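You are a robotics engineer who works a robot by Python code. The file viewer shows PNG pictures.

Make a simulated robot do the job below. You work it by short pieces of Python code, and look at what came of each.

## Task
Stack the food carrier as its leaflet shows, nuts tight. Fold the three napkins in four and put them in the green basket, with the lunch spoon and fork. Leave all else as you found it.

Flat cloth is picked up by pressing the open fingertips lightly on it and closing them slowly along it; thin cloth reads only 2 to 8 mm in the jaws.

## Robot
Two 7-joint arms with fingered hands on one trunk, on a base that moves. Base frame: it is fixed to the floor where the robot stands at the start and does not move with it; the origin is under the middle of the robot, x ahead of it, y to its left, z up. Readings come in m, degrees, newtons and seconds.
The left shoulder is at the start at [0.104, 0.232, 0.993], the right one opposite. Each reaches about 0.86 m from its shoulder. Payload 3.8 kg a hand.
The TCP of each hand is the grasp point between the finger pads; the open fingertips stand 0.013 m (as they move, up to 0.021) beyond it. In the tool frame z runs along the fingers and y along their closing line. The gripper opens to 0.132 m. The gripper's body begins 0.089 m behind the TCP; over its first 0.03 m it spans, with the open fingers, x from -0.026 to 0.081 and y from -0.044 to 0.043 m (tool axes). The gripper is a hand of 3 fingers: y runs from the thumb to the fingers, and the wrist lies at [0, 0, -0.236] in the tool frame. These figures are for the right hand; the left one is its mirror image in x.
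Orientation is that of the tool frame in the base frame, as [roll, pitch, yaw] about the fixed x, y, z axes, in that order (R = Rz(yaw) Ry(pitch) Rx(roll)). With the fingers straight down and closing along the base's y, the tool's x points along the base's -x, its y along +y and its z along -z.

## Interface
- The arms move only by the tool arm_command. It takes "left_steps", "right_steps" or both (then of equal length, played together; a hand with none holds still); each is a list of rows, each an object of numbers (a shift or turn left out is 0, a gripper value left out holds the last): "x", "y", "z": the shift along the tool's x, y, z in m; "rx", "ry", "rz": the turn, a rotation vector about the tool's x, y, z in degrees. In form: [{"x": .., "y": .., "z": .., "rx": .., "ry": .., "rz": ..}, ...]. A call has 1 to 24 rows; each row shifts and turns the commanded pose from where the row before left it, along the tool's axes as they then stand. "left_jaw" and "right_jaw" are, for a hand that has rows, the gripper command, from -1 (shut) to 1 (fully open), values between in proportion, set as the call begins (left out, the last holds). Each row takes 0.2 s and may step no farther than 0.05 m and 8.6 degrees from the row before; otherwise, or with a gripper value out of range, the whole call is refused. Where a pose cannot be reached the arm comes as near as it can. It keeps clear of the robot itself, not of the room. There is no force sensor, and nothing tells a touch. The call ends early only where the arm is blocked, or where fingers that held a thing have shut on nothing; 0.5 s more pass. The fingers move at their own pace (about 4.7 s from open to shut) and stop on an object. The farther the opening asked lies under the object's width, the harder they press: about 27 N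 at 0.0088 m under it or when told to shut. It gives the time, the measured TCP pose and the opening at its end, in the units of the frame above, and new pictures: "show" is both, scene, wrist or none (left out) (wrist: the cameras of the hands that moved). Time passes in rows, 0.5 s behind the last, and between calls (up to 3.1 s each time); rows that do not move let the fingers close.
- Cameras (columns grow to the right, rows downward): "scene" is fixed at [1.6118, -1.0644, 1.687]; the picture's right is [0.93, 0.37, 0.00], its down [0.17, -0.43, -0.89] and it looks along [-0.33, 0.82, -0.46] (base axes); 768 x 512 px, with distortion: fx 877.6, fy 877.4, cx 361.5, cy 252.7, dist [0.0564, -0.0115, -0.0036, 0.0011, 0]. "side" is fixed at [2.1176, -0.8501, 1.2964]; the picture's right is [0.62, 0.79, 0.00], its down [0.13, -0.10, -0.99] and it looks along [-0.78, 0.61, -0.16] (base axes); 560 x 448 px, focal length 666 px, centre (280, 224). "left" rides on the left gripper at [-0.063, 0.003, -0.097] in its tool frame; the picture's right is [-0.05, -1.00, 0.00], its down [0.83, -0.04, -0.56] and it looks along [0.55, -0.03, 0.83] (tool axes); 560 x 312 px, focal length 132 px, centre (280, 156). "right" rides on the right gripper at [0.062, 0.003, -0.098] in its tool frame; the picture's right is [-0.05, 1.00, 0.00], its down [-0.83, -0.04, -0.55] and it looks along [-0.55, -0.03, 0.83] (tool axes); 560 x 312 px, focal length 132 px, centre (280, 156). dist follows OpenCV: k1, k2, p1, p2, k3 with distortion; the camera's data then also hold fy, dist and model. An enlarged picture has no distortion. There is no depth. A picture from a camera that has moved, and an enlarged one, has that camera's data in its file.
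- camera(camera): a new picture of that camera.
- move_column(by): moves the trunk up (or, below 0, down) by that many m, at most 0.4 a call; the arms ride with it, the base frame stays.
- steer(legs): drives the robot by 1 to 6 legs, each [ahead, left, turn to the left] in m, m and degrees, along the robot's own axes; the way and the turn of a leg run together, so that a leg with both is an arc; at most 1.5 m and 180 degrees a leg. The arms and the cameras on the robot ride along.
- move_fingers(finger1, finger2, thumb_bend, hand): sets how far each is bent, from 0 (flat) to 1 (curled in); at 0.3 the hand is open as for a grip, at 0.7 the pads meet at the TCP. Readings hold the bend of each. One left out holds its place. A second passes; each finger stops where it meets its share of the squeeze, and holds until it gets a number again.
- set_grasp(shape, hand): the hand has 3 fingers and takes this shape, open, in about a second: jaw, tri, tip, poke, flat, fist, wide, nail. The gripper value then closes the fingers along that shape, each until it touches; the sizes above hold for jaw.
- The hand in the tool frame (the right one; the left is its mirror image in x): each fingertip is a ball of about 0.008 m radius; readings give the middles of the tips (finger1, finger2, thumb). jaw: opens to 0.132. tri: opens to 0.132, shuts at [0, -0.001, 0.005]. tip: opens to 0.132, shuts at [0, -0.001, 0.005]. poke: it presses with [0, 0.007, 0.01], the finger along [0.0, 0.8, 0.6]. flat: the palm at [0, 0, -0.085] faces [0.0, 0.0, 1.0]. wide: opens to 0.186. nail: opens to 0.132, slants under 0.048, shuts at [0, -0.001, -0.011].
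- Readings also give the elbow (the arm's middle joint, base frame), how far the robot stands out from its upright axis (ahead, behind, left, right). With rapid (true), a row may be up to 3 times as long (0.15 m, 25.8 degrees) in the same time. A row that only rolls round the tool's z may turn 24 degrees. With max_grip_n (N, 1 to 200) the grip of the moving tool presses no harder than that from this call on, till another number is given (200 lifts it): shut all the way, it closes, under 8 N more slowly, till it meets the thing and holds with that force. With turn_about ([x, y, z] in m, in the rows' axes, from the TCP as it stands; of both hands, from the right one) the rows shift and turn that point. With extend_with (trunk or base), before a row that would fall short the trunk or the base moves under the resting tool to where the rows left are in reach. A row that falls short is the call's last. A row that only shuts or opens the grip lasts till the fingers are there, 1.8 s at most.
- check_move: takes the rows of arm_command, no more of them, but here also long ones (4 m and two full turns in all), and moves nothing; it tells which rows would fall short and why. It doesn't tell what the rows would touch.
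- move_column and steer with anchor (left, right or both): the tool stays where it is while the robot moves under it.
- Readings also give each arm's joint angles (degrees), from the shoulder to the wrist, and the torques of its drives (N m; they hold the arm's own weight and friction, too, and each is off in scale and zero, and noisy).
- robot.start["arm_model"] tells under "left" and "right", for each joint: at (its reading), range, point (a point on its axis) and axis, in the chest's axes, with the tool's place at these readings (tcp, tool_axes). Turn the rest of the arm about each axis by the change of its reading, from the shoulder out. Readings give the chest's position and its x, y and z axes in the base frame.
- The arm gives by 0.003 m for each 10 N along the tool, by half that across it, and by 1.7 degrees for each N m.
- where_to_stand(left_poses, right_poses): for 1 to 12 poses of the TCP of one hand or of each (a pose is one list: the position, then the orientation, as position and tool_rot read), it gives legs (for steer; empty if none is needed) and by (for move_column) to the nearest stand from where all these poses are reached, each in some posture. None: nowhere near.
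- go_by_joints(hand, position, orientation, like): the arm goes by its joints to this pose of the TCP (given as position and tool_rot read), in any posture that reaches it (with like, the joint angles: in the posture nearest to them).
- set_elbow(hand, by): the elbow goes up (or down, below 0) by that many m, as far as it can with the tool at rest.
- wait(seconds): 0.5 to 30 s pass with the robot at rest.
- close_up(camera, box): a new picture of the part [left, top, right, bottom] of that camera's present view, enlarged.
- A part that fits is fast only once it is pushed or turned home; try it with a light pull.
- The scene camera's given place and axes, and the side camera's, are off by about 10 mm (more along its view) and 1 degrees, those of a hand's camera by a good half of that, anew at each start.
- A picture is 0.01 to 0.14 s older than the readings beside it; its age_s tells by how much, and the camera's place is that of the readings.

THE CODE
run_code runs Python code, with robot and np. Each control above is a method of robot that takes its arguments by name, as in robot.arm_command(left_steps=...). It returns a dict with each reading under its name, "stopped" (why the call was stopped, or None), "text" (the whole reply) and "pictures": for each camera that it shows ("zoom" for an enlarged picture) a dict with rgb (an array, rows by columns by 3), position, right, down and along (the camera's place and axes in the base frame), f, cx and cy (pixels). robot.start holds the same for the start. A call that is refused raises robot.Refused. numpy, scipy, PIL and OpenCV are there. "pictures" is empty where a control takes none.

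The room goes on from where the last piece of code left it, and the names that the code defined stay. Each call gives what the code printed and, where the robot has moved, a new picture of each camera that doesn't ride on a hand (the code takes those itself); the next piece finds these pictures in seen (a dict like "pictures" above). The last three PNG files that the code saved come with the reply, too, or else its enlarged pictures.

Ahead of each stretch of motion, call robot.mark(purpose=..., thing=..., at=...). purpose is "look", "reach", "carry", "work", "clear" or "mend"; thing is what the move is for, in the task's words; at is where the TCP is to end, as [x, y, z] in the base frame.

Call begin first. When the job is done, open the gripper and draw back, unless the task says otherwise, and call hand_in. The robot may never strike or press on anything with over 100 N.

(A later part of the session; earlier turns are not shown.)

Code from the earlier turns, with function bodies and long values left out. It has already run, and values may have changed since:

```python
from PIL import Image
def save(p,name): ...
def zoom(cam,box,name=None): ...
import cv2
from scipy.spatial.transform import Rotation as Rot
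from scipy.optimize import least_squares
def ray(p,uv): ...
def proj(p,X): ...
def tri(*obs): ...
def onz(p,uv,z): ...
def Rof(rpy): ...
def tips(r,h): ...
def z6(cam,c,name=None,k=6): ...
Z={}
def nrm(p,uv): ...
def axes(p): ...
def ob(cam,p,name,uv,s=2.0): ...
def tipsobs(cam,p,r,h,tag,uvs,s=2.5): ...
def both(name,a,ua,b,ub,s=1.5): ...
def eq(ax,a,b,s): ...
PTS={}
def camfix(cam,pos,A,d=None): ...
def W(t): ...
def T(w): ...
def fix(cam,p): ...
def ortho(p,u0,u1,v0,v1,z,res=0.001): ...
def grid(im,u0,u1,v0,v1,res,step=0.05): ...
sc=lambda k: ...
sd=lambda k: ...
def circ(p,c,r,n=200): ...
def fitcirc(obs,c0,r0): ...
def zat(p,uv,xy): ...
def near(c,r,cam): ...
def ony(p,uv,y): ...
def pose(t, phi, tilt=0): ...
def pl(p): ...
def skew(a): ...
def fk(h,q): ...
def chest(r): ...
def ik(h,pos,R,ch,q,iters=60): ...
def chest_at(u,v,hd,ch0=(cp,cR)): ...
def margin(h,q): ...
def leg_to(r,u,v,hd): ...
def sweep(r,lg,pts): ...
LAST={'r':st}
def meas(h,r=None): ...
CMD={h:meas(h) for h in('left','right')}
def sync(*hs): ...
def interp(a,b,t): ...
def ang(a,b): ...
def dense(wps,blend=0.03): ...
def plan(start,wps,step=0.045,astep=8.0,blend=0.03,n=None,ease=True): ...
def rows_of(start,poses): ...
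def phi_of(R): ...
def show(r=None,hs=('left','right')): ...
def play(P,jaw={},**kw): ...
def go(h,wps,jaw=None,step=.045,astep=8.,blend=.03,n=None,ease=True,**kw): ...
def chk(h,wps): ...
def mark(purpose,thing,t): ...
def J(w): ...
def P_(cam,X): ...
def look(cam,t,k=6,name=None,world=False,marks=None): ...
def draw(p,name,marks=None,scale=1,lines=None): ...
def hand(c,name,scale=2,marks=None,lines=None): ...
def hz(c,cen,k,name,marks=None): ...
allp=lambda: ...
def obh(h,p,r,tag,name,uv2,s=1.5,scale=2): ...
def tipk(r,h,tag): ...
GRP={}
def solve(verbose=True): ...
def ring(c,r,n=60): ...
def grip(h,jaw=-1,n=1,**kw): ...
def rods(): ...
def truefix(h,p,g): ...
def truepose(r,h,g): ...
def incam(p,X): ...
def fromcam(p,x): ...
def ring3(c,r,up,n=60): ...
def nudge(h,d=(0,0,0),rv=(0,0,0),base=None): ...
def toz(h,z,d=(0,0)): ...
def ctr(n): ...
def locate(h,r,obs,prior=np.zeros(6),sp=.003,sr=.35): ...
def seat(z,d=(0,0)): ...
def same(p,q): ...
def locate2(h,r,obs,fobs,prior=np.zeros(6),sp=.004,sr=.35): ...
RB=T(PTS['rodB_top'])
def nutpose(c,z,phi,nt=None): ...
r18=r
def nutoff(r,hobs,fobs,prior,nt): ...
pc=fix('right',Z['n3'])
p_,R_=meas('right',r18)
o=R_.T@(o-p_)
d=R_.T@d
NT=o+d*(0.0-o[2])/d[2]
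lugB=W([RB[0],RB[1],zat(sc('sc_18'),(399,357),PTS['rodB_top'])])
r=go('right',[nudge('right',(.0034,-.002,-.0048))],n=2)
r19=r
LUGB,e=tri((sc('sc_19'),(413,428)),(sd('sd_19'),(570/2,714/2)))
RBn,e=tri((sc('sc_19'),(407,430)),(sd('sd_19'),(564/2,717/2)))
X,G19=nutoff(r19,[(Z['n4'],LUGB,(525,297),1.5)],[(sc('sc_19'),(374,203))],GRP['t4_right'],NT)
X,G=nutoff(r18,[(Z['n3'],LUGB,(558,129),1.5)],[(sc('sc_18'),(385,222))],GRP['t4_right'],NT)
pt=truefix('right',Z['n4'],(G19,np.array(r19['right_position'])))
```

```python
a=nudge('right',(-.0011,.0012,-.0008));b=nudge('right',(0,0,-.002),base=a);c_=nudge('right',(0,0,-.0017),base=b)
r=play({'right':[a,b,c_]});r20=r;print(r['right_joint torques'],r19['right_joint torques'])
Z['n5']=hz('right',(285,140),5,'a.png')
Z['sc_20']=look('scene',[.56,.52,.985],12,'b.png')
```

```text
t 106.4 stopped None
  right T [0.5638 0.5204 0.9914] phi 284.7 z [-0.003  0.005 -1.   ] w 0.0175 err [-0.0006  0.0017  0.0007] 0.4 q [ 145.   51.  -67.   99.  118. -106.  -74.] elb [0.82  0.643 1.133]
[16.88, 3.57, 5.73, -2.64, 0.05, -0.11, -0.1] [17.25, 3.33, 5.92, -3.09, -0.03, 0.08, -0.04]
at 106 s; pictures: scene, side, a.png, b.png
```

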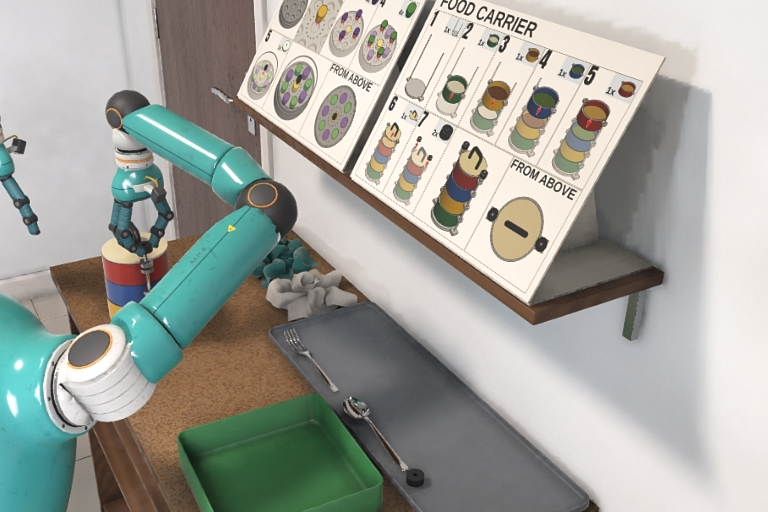

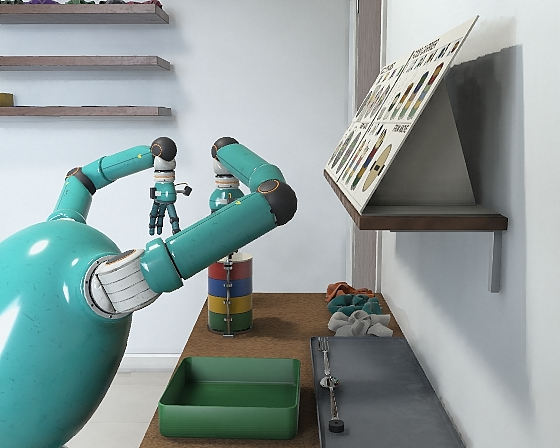

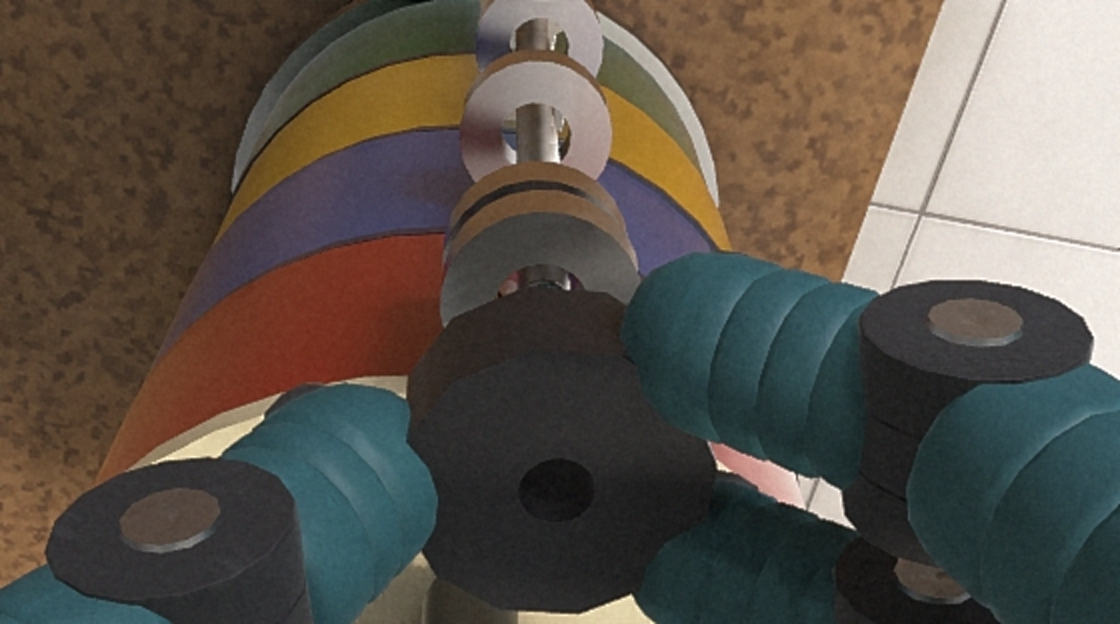

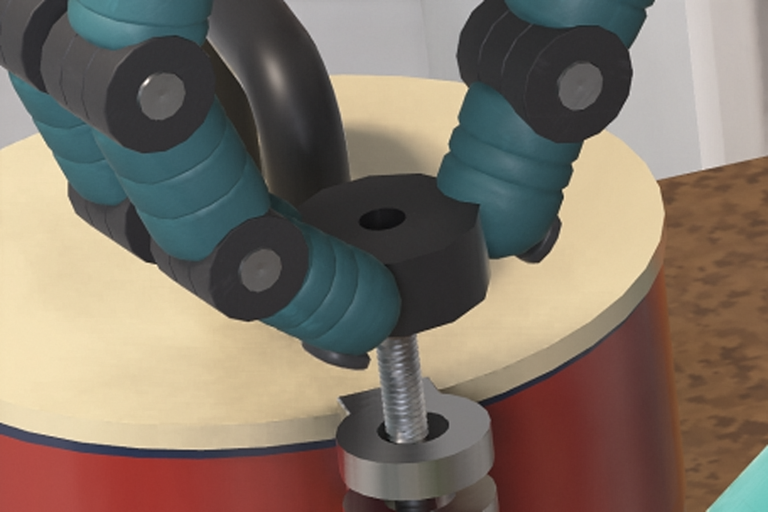

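```python
def twist(deg,dz=0,nt=None,per=22,pre=0,jaw=None,**kw):
    nt=NT if nt is None else nt
    n=int(np.ceil(abs(deg)/per));rows=[{'z':0.0}]*pre+[{'rz':deg/n,'z':dz/n} if dz else {'rz':deg/n} for i in range(n)]
    if jaw is not None: kw['right_jaw']=float(jaw)
    r=robot.arm_command(right_steps=rows,turn_about=[float(nt[0]),float(nt[1]),0.0],**kw);LAST['r']=r
    p,R=CMD['right'];c=p+R@np.array([nt[0],nt[1],0]);c=c+R[:,2]*dz;R=R@Rot.from_euler('z',deg,degrees=True).as_matrix();CMD['right']=(c-R@np.array([nt[0],nt[1],0]),R)
    if r['stopped']: print(r['text'])
    show(r,['right']);print('  tq',r['right_joint torques']);return r
mark('work','first nut',[.564,.52,.973])
try: r=twist(60,.0015,per=20)
except robot.Refused as e:
    print('refused',e);r=twist(60,.0015,per=8.5)
Z['n6']=hz('right',(285,140),5,'a.png')
Z['sc_21']=look('scene',[.56,.52,.985],12,'b.png')
```

```text
t 107.6 stopped None
  right T [0.5658 0.5199 0.9894] phi 224.8 z [-0.002  0.    -1.   ] w 0.0175 err [-0.0008  0.0016  0.0002] 0.2 q [ 152.   53.  -76.  100.  122. -100.  -17.] elb [0.836 0.633 1.16 ]
  tq [16.18, 3.57, 5.37, -3.79, -0.14, -0.43, -0.04]
at 108 s; pictures: scene, side, a.png, b.png
```

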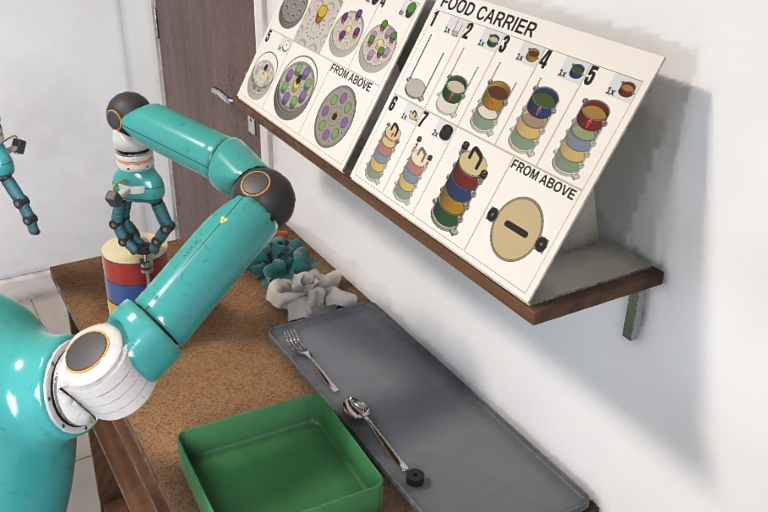

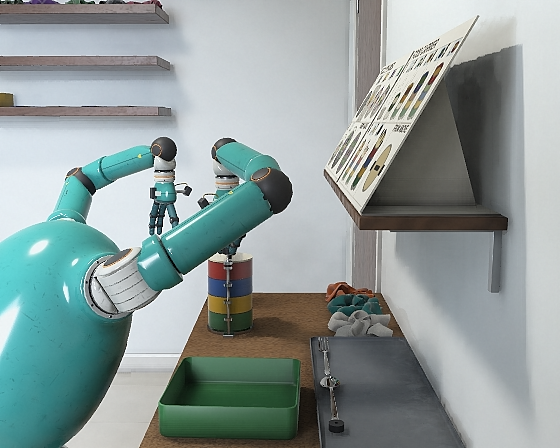

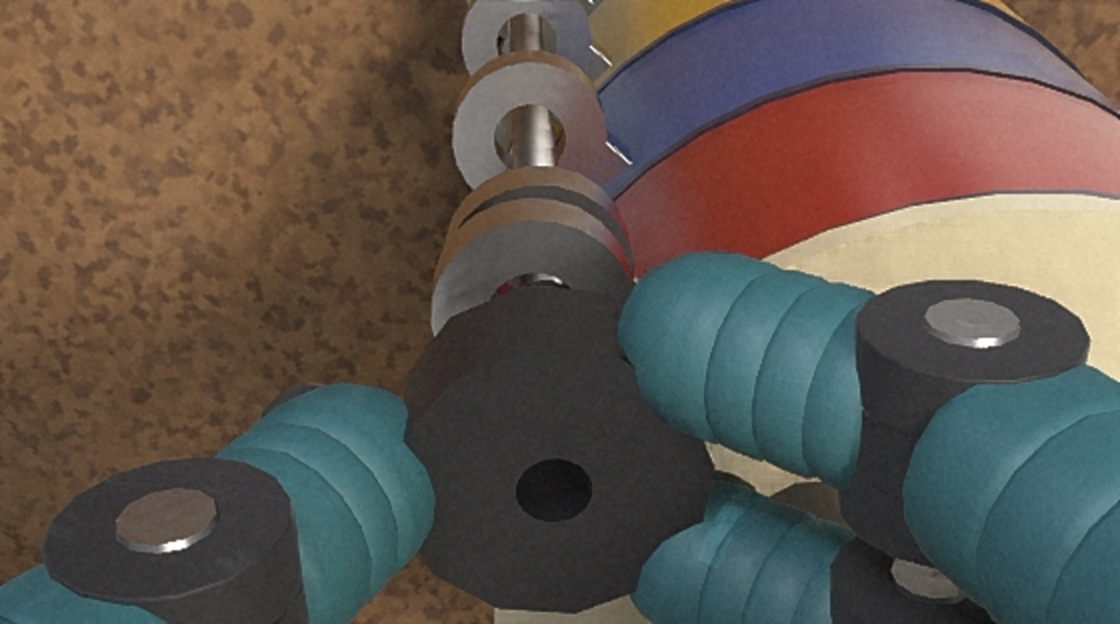

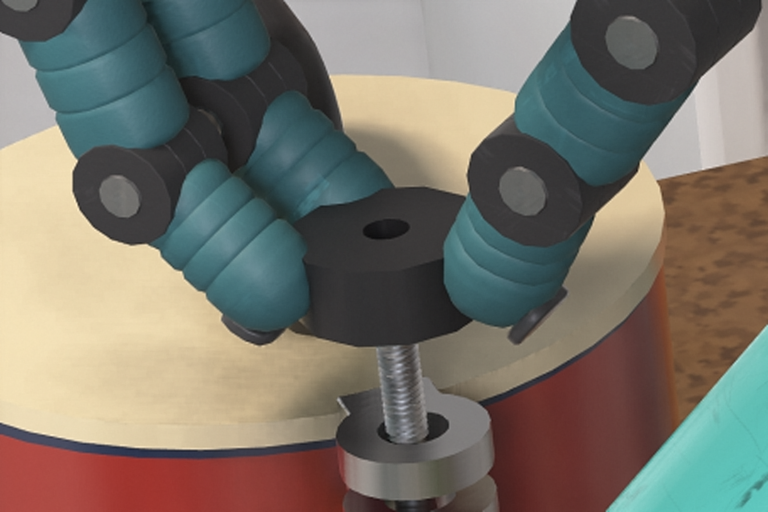

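```python
r=go('right',[nudge('right',(0,0,-.0025))],n=2);print(r['right_joint torques'])
Z['sc_22']=look('scene',[.56,.52,.985],12,'b.png')
```

```text
t 108.4 stopped None
  right T [0.5658 0.5198 0.9871] phi 224.7 z [-0.002  0.    -1.   ] w 0.0175 err [-0.0009  0.0016  0.0004] 0.3 q [151.  53. -76. 100. 122. -99. -17.] elb [0.835 0.634 1.159]
[15.57, 3.51, 5.18, -3.45, -0.17, -0.36, -0.07]
at 108 s; pictures: scene, side, b.png
```

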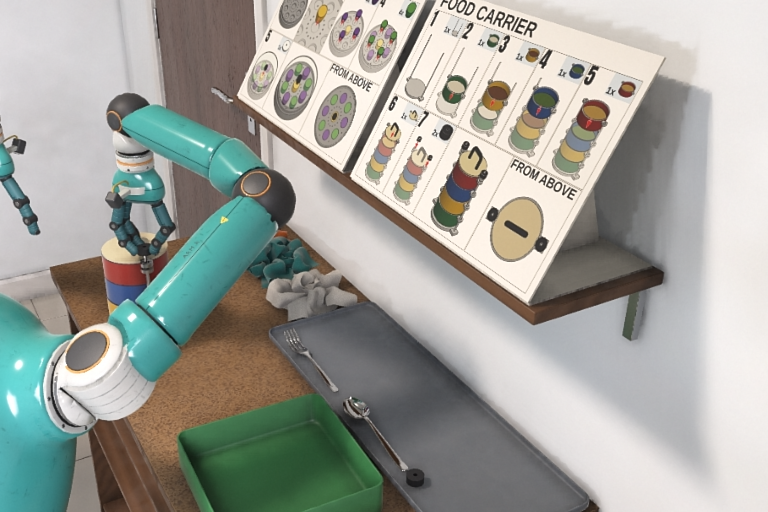

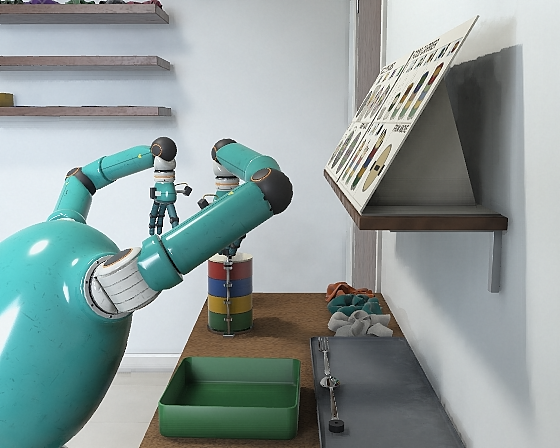

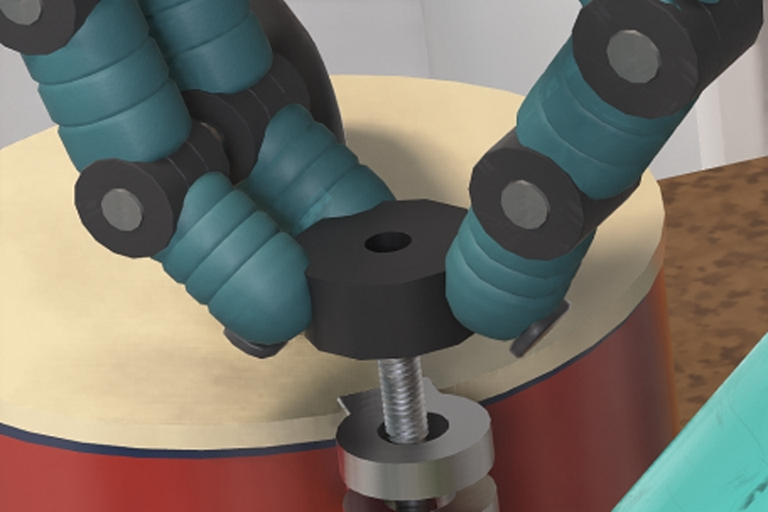

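```python
for i in range(5):
    r=go('right',[nudge('right',(0,0,-.0025))],n=1);print(r['right_joint torques'])
    if r['right_position'][2]-CMD['right'][0][2]>.0013: break
Z['sc_23']=look('scene',[.56,.52,.985],12,'b.png')
Z['n7']=hz('right',(285,140),5,'a.png')
```

```text
t 108.9 stopped None
  right T [0.5656 0.5201 0.9849] phi 224.8 z [-0.002  0.    -1.   ] w 0.0175 err [-0.001   0.0019  0.0007] 0.2 q [151.  53. -76. 100. 122. -99. -17.] elb [0.835 0.634 1.158]
[15.56, 3.5, 5.45, -3.16, -0.29, -0.31, -0.09]
t 109.4 stopped None
  right T [0.5657 0.5199 0.9819] phi 224.8 z [-0.004  0.001 -1.   ] w 0.0175 err [-0.001   0.0017  0.0002] 0.3 q [151.  53. -76. 101. 122. -99. -17.] elb [0.836 0.635 1.156]
[16.14, 2.47, 5.14, -3.16, -0.1, -0.12, 0.01]
t 109.9 stopped None
  right T [0.5658 0.52   0.9804] phi 224.8 z [-0.004  0.001 -1.   ] w 0.0175 err [-0.0009  0.0017  0.0012] 0.3 q [150.  53. -76. 101. 122. -99. -17.] elb [0.836 0.635 1.156]
[16.06, 3.68, 5.24, -3.22, -0.23, -0.29, -0.09]
t 110.4 stopped None
  right T [0.5659 0.5197 0.9778] phi 224.8 z [-0.004  0.001 -1.   ] w 0.0175 err [-0.0008  0.0014  0.0011] 0.3 q [150.  53. -77. 101. 121. -98. -16.] elb [0.836 0.636 1.154]
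[15.62, 3.64, 5.07, -3.84, -0.28, -0.57, -0.1]
t 110.9 stopped None
  right T [0.5653 0.5195 0.9749] phi 224.7 z [-0.004  0.001 -1.   ] w 0.0175 err [-0.0014  0.0012  0.0007] 0.4 q [150.  53. -77. 102. 121. -98. -16.] elb [0.835 0.637 1.153]
[16.12, 2.49, 5.17, -3.1, -0.13, -0.41, -0.09]
at 111 s; pictures: scene, side, b.png, a.png
```

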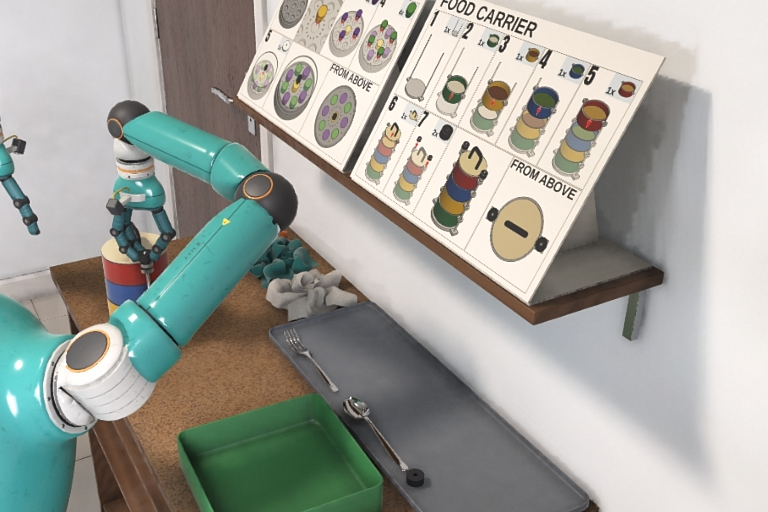

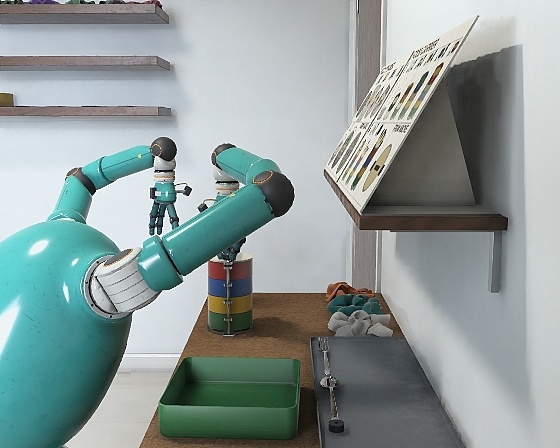

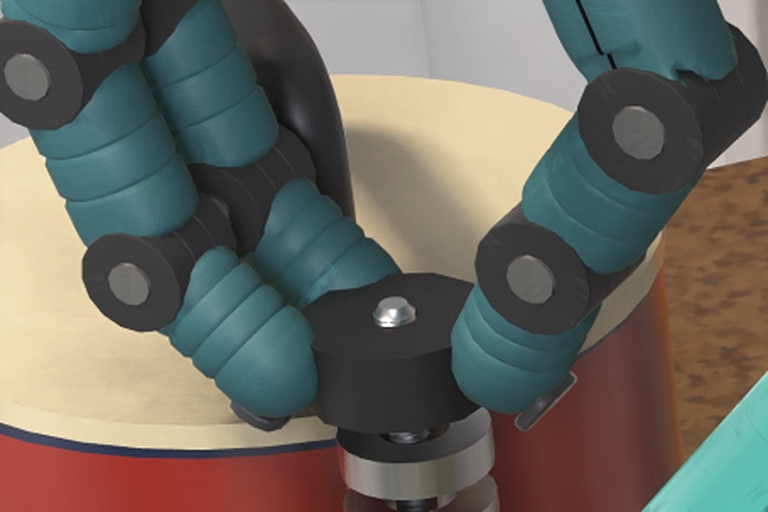

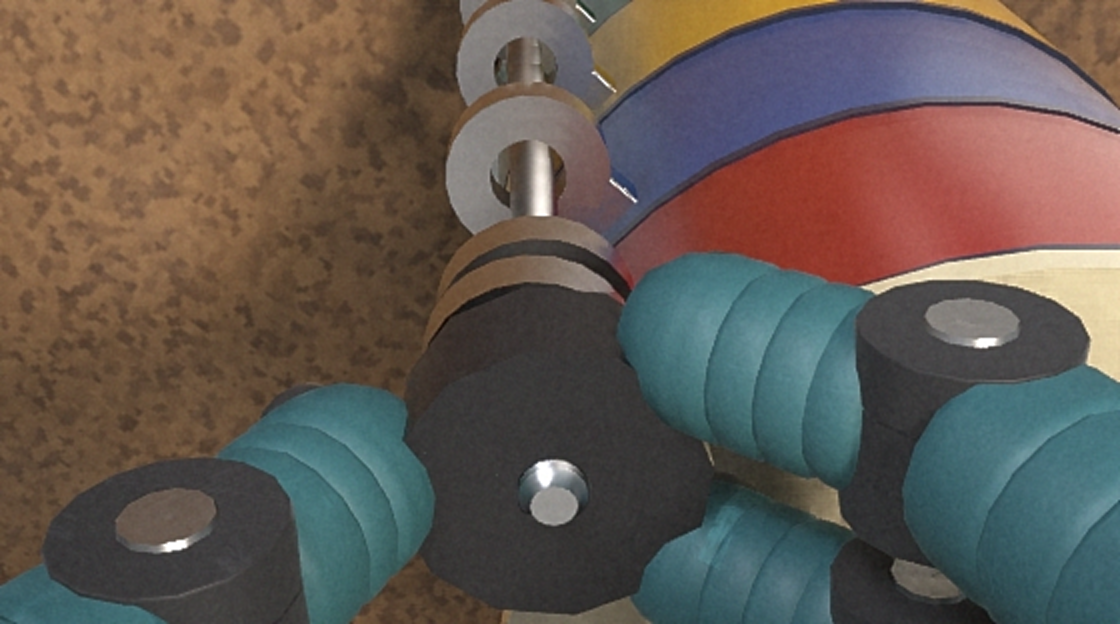

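```python
Z['sd_23']=look('side',[.56,.52,.968],12,None);draw(sd('sd_23'),'c.png',None,2)
print(zat(sc('sc_23'),(394,314),PTS['rodB_top']))
```

```text
0.9759569997749747
at 111 s; pictures: c.png
```

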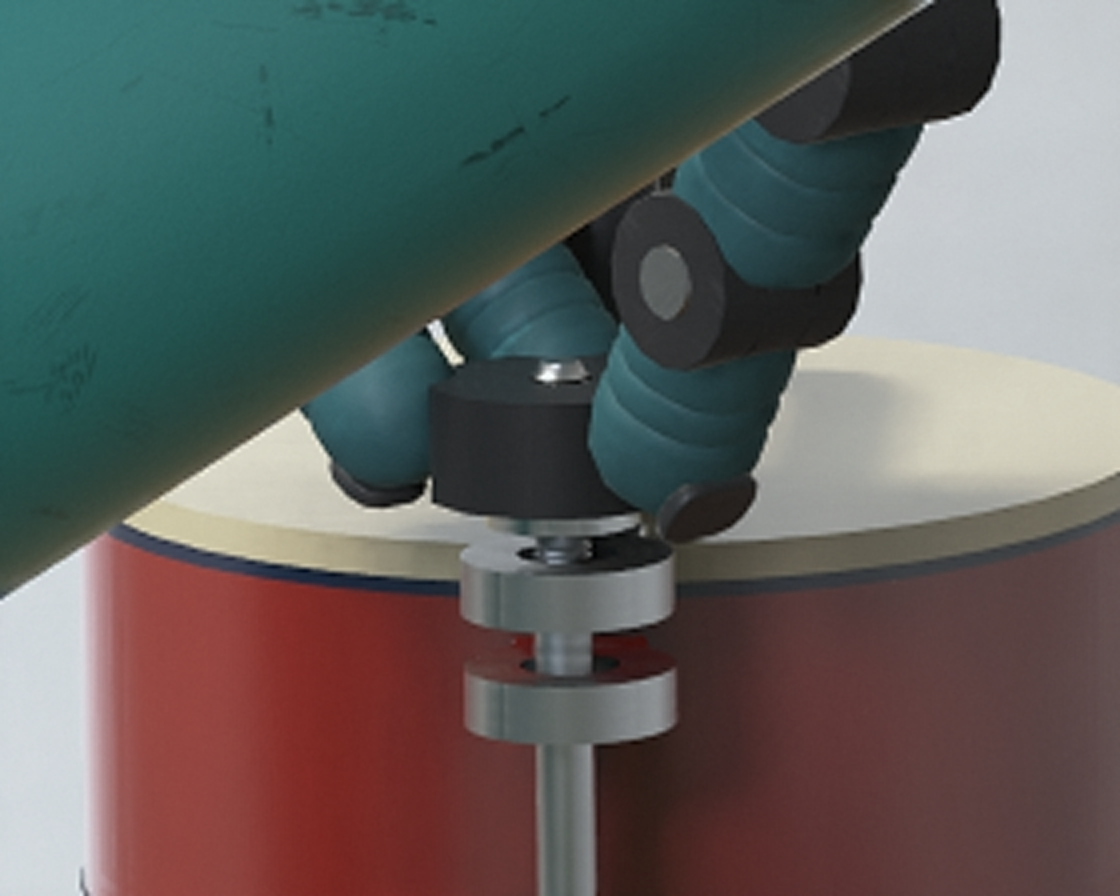

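```python
r=go('right',[nudge('right',(0,0,-.003))],n=2);print(r['right_joint torques'])
Z['sd_24']=look('side',[.56,.52,.968],12,None);draw(sd('sd_24'),'c.png',None,2)
```

```text
t 111.3 stopped None
  right T [0.5654 0.5195 0.9746] phi 224.8 z [-0.005  0.    -1.   ] w 0.0175 err [-0.0013  0.0013  0.0034] 0.3 q [150.  53. -76. 102. 121. -98. -16.] elb [0.836 0.638 1.153]
[13.32, 2.62, 3.64, -2.13, -0.24, -0.41, -0.03]
at 111 s; pictures: scene, side, c.png
```

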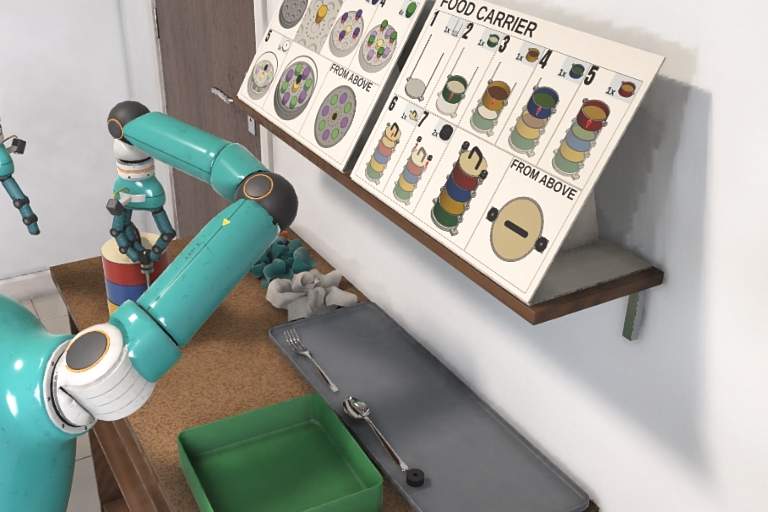

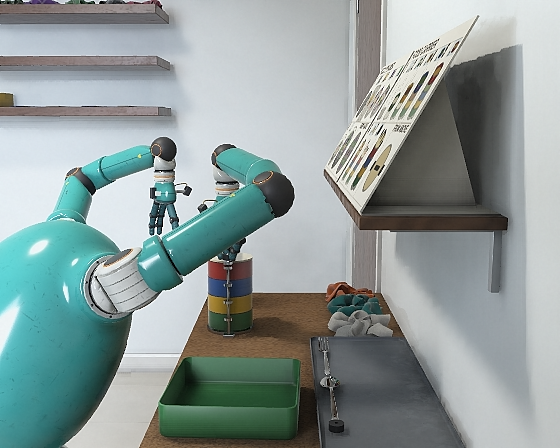

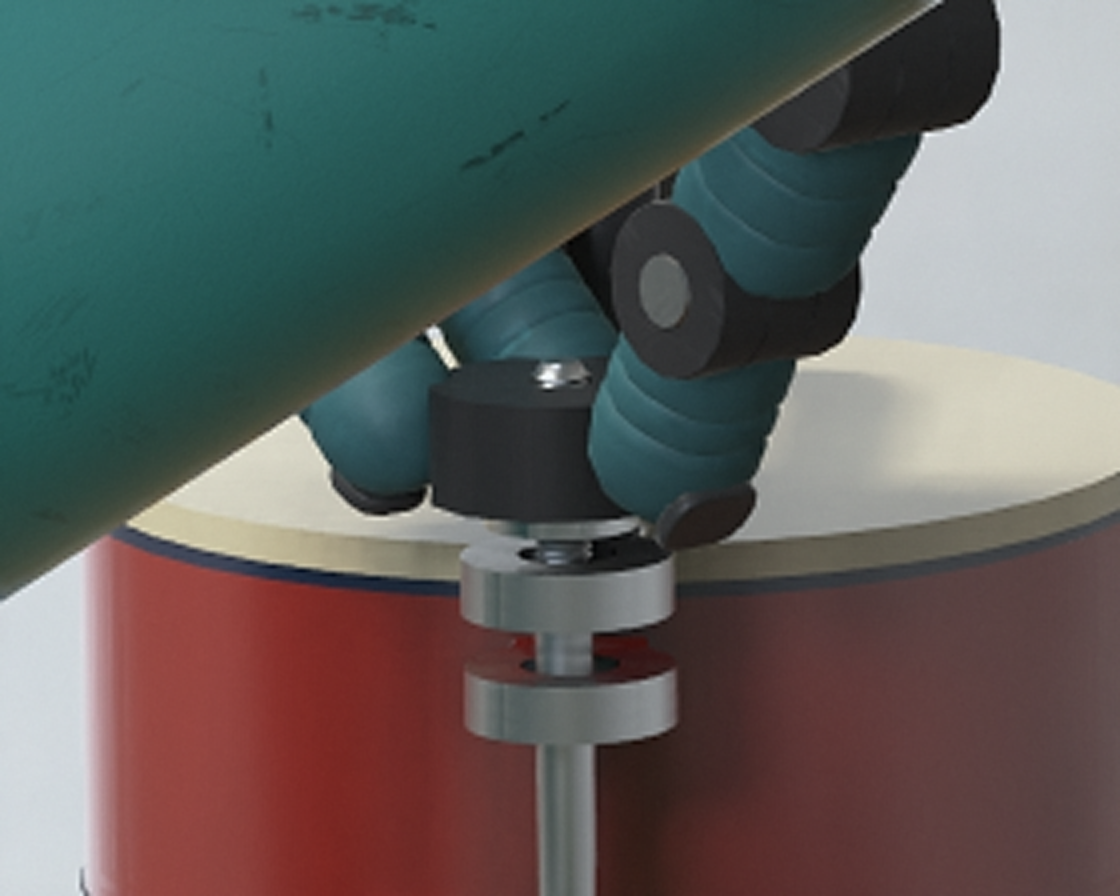

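```python
r=twist(-109,-.0028,pre=1,jaw=J(.0335))
r=twist(111,.0012,pre=1,jaw=-1)
Z['sd_25']=look('side',[.56,.52,.968],12,None);draw(sd('sd_25'),'c.png',None,2)
Z['n8']=hz('right',(285,140),5,'a.png')
```

```text
t 113.8 stopped None
  right T [0.5629 0.5193 0.9747] phi 334.0 z [ 0.002  0.001 -1.   ] w 0.034 err [-0.0001  0.0019  0.0007] 0.1 q [ 143.   51.  -67.  101.  117. -104. -122.] elb [0.819 0.646 1.126]
  tq [16.93, 2.79, 6.31, -2.68, -0.07, 0.12, -0.05]
t 116.5 stopped None
  right T [0.5661 0.5184 0.973 ] phi 222.9 z [-0.003 -0.002 -1.   ] w 0.0189 err [-0.0006  0.0003  0.0002] 0.2 q [156.  54. -85. 102. 125. -93. -17.] elb [0.845 0.625 1.176]
  tq [16.71, 3.95, 4.84, -4.7, -0.57, -0.35, 0.01]
at 116 s; pictures: scene, side, c.png, a.png
```

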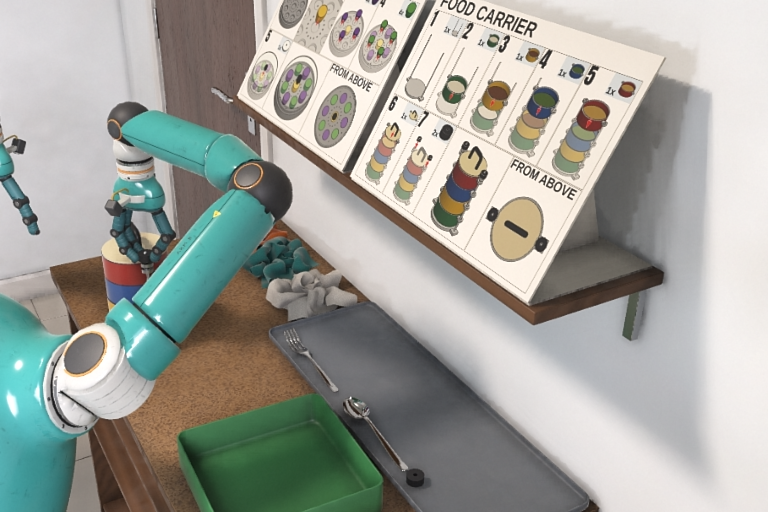

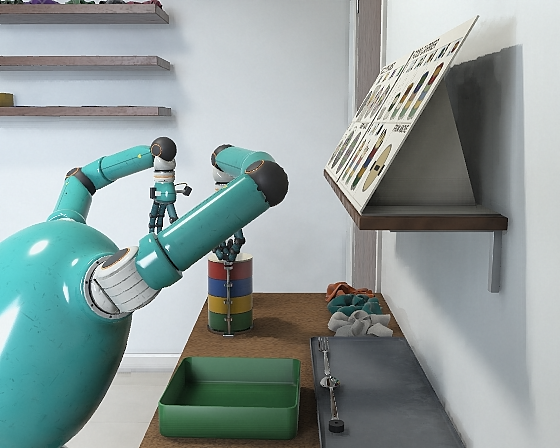

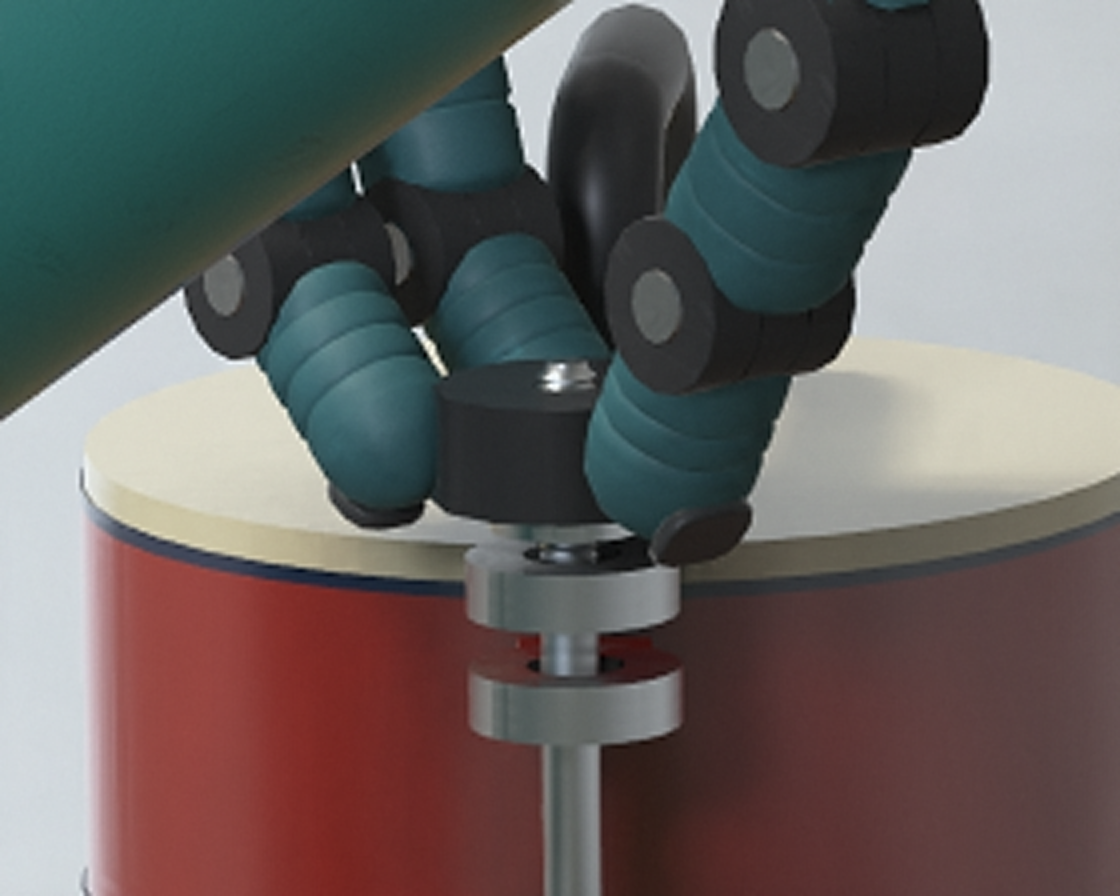

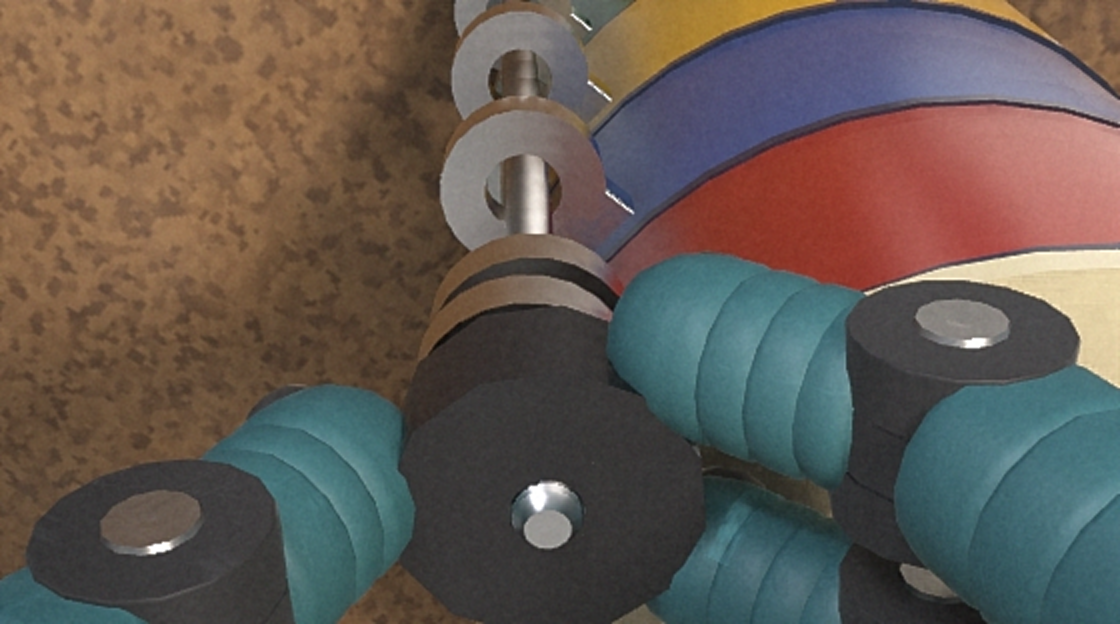

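```python
def strip(ims,name):
    Image.fromarray(np.concatenate(ims,1)).save(name)
def gapimg(t=[.56,.52,.963]):
    p=look('side',t,18);return cv2.resize(p['rgb'],(420,336),interpolation=cv2.INTER_AREA)
ims=[gapimg()]
for i in range(3):
    r=twist(-111,-.0003,pre=1,jaw=J(.0335),per=23)
    r=twist(111,.0005,pre=1,jaw=-1,per=23)
    ims.append(gapimg())
    if abs(r['right_joint torques'][6])>.17 or ang(meas('right')[1],CMD['right'][1])>.6: break
Image.fromarray(np.concatenate([np.concatenate((ims+ims[-1:]*3)[i:i+2],1) for i in(0,2)],0)).save('c.png')
```

```text
t 118.9 stopped None
  right T [0.5624 0.5187 0.9743] phi 334.0 z [ 0.001 -0.002 -1.   ] w 0.0343 err [-0.0005  0.0013  0.0012] 0.1 q [ 143.   50.  -67.  101.  117. -104. -122.] elb [0.818 0.648 1.123]
  tq [17.47, 2.56, 5.95, -2.98, -0.02, 0.03, -0.03]
t 121.4 stopped None
  right T [0.5654 0.5201 0.9728] phi 222.6 z [-0.001  0.004 -1.   ] w 0.0197 err [-0.0013  0.0019  0.0002] 0.5 q [154.  54. -83. 102. 124. -94. -16.] elb [0.842 0.629 1.17 ]
  tq [17.06, 3.55, 4.89, -3.16, -0.1, -0.54, -0.05]
t 123.9 stopped None
  right T [0.563  0.5198 0.9737] phi 334.2 z [ 0.001  0.002 -1.   ] w 0.0335 err [-0.      0.0023  0.0008] 0.2 q [ 142.   50.  -66.  101.  116. -105. -122.] elb [0.818 0.648 1.122]
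  tq [18.24, 2.4, 5.85, -3.5, 0.07, 0.02, -0.09]
t 126.4 stopped None
  right T [0.5659 0.5195 0.9728] phi 222.8 z [ 0.004 -0.001 -1.   ] w 0.0194 err [-0.0008  0.0013  0.0004] 0.3 q [155.  54. -84. 102. 124. -94. -17.] elb [0.842 0.627 1.172]
  tq [17.11, 4.09, 5.77, -4.74, -0.34, -0.43, -0.01]
t 128.9 stopped None
  right T [0.5631 0.5192 0.9742] phi 334.1 z [ 0.002  0.005 -1.   ] w 0.0329 err [0.0002 0.0018 0.0015] 0.3 q [ 143.   50.  -66.  101.  116. -105. -122.] elb [0.818 0.648 1.122]
  tq [18.13, 2.85, 5.64, -3.27, -0.06, -0.02, -0.05]
t 131.4 stopped None
  right T [0.5656 0.5196 0.9725] phi 222.6 z [-0.001  0.001 -1.   ] w 0.0186 err [-0.0011  0.0014  0.0003] 0.4 q [154.  54. -83. 102. 124. -94. -16.] elb [0.842 0.629 1.17 ]
  tq [16.82, 3.43, 4.87, -2.99, 0.16, -0.59, -0.04]
at 131 s; pictures: scene, side, c.png
```

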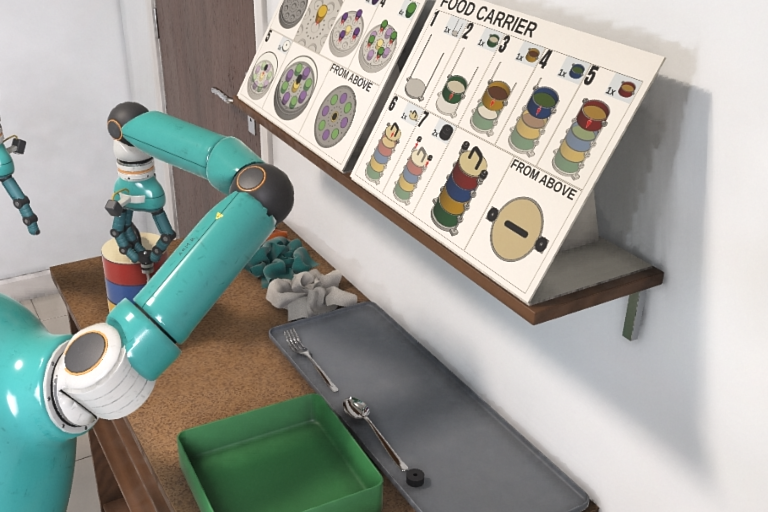

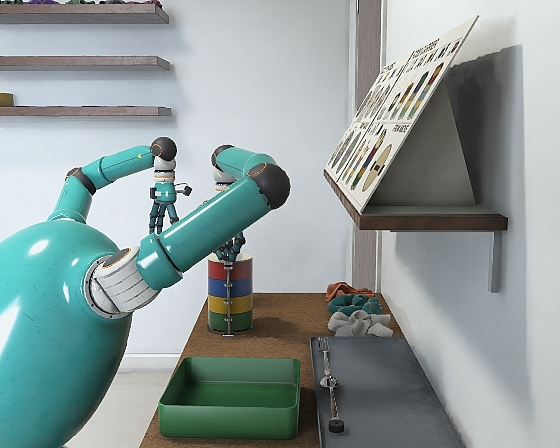

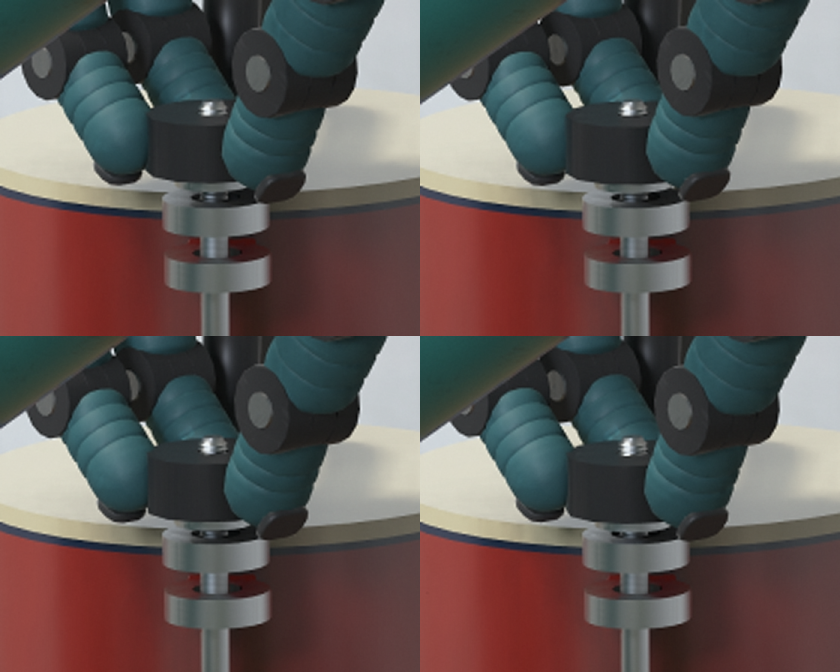

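```python
Z['sd_26']=look('side',[.56,.52,.968],12,None)
cr=lambda p:cv2.resize(p['rgb'][160:330,200:360],None,fx=3,fy=3,interpolation=cv2.INTER_CUBIC)
gm=lambda x:(255*(x/255.)**.7).astype(np.uint8)
strip([gm(cr(Z[k])) for k in('sd_24','sd_25','sd_26')],'c.png');print([Z[k]['f'] for k in('sd_24','sd_25','sd_26')])
```

```text
[8005.0, 8005.0, 8005.0]
at 131 s; pictures: c.png
```

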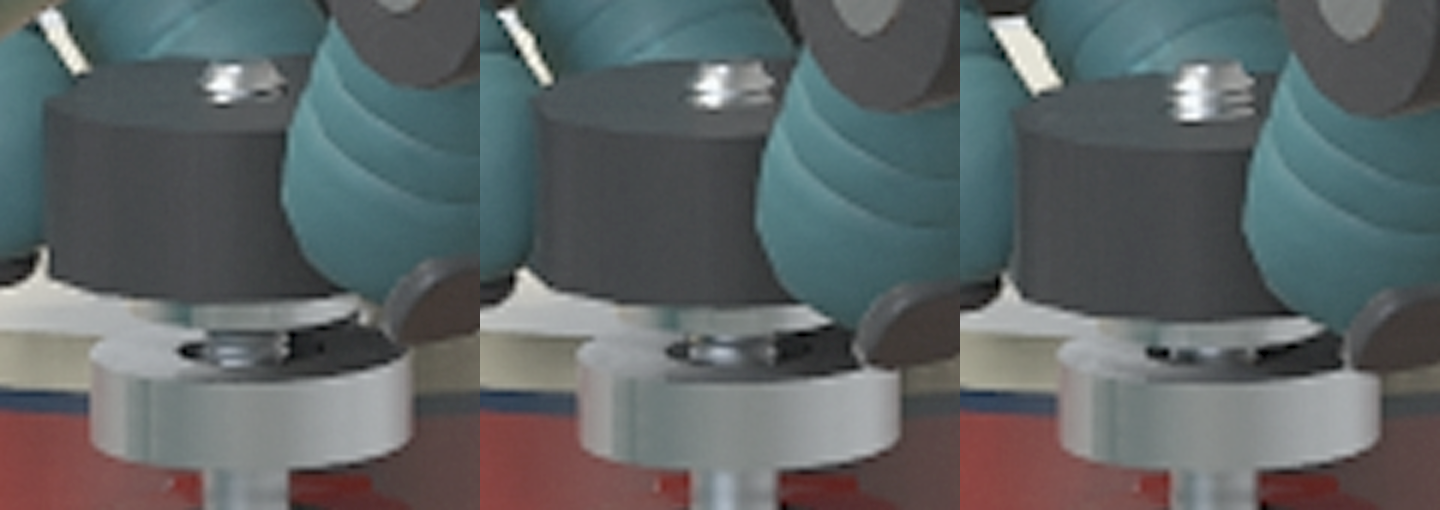

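```python
def basepic():
    p=look('side',[.57,.52,.80],8);return p
def shift(p,q,sl):
    f=lambda x:cv2.cvtColor(x['rgb'],cv2.COLOR_RGB2GRAY).astype(np.float32)[sl]
    a,b=f(p),f(q);w=cv2.createHanningWindow(a.shape[::-1],cv2.CV_32F);return np.round(cv2.phaseCorrelate(a,b,w)[0],1)
B0=basepic();ims=[]
for i in range(5):
    r=twist(-111,-.0003,pre=1,jaw=J(.0335),per=23)
    r=twist(111,.0003,pre=1,jaw=-1,per=23)
    ims.append(gm(cr(look('side',[.56,.52,.968],12))));s=shift(B0,basepic(),np.s_[100:300,400:520]);print('shift',s)
    if r['right_joint torques'][6]>.08 or ang(meas('right')[1],CMD['right'][1])>.7 or abs(s[0])>4: break
strip(ims[-3:],'c.png');save(B0,'b.png')
```

```text
t 134.0 stopped None
  right T [0.563  0.519  0.9736] phi 333.9 z [ 0.002  0.001 -1.   ] w 0.0348 err [-0.      0.0016  0.0011] 0.2 q [ 143.   51.  -67.  101.  117. -104. -122.] elb [0.82  0.647 1.125]
  tq [17.68, 2.56, 6.01, -2.85, -0.03, 0.05, -0.13]
t 136.9 stopped None
  right T [0.5656 0.5192 0.9725] phi 222.5 z [-0.004 -0.004 -1.   ] w 0.0203 err [-0.0011  0.001   0.0003] 0.6 q [156.  54. -85. 102. 125. -93. -17.] elb [0.845 0.626 1.175]
  tq [17.12, 3.69, 5.53, -4.11, 0.01, -0.68, 0.01]
shift [0.1 0. ]
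t 139.3 stopped None
  right T [0.5632 0.5196 0.9741] phi 333.8 z [ 0.003 -0.002 -1.   ] w 0.0335 err [0.0003 0.0022 0.0016] 0.3 q [ 142.   50.  -66.  101.  117. -105. -122.] elb [0.818 0.648 1.122]
  tq [17.38, 2.88, 5.97, -2.99, -0.02, 0.03, -0.06]
t 141.8 stopped None
  right T [0.5659 0.5195 0.9729] phi 222.6 z [-0.001  0.001 -1.   ] w 0.0194 err [-0.0008  0.0013  0.0007] 0.4 q [154.  54. -83. 102. 124. -94. -16.] elb [0.843 0.628 1.17 ]
  tq [16.78, 3.47, 5.81, -4.88, -0.29, -0.57, -0.06]
shift [0.1 0. ]
t 144.3 stopped None
  right T [0.5629 0.5201 0.9734] phi 334.1 z [ 0.003  0.002 -1.   ] w 0.034 err [-0.0001  0.0026  0.0009] 0.2 q [ 142.   50.  -66.  101.  116. -105. -122.] elb [0.817 0.648 1.12 ]
  tq [18.35, 2.55, 6.59, -2.82, 0.13, -0.01, -0.04]
t 146.8 stopped None
  right T [0.5656 0.5193 0.9724] phi 222.5 z [ 0.001 -0.001 -1.   ] w 0.0197 err [-0.0012  0.0011  0.0002] 0.5 q [155.  54. -84. 102. 124. -94. -16.] elb [0.842 0.627 1.172]
  tq [17.83, 4.0, 5.26, -4.57, 0.06, -0.59, -0.06]
shift [ 0.1 -0. ]
t 149.3 stopped None
  right T [0.5625 0.5192 0.9735] phi 333.9 z [ 0.002 -0.005 -1.   ] w 0.0335 err [-0.0005  0.0018  0.001 ] 0.3 q [ 143.   51.  -67.  101.  117. -104. -122.] elb [0.819 0.648 1.124]
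  tq [18.4, 2.14, 5.89, -3.16, 0.01, -0.03, -0.04]
t 151.9 stopped None
  right T [0.5654 0.5199 0.9727] phi 222.4 z [ 0.001 -0.001 -1.   ] w 0.0181 err [-0.0013  0.0017  0.0005] 0.6 q [155.  54. -85. 102. 124. -94. -17.] elb [0.843 0.626 1.174]
  tq [17.96, 3.62, 5.51, -3.65, 0.06, -0.6, -0.02]
shift [ 0.1 -0. ]
t 154.5 stopped None
  right T [0.5631 0.5195 0.9738] phi 333.8 z [ 0.002 -0.001 -1.   ] w 0.0343 err [0.0001 0.002  0.0013] 0.2 q [ 142.   50.  -66.  101.  116. -105. -122.] elb [0.817 0.648 1.12 ]
  tq [17.97, 2.64, 6.05, -3.29, 0.0, 0.09, -0.07]
t 157.2 stopped None
  right T [0.5657 0.5195 0.9726] phi 222.5 z [-0.005  0.    -1.   ] w 0.0186 err [-0.0011  0.0013  0.0004] 0.6 q [155.  54. -83. 102. 124. -94. -16.] elb [0.843 0.629 1.171]
  tq [17.66, 3.74, 6.07, -4.3, -0.34, -0.4, -0.02]
shift [ 0.2 -0. ]
at 157 s; pictures: scene, side, c.png, b.png
```

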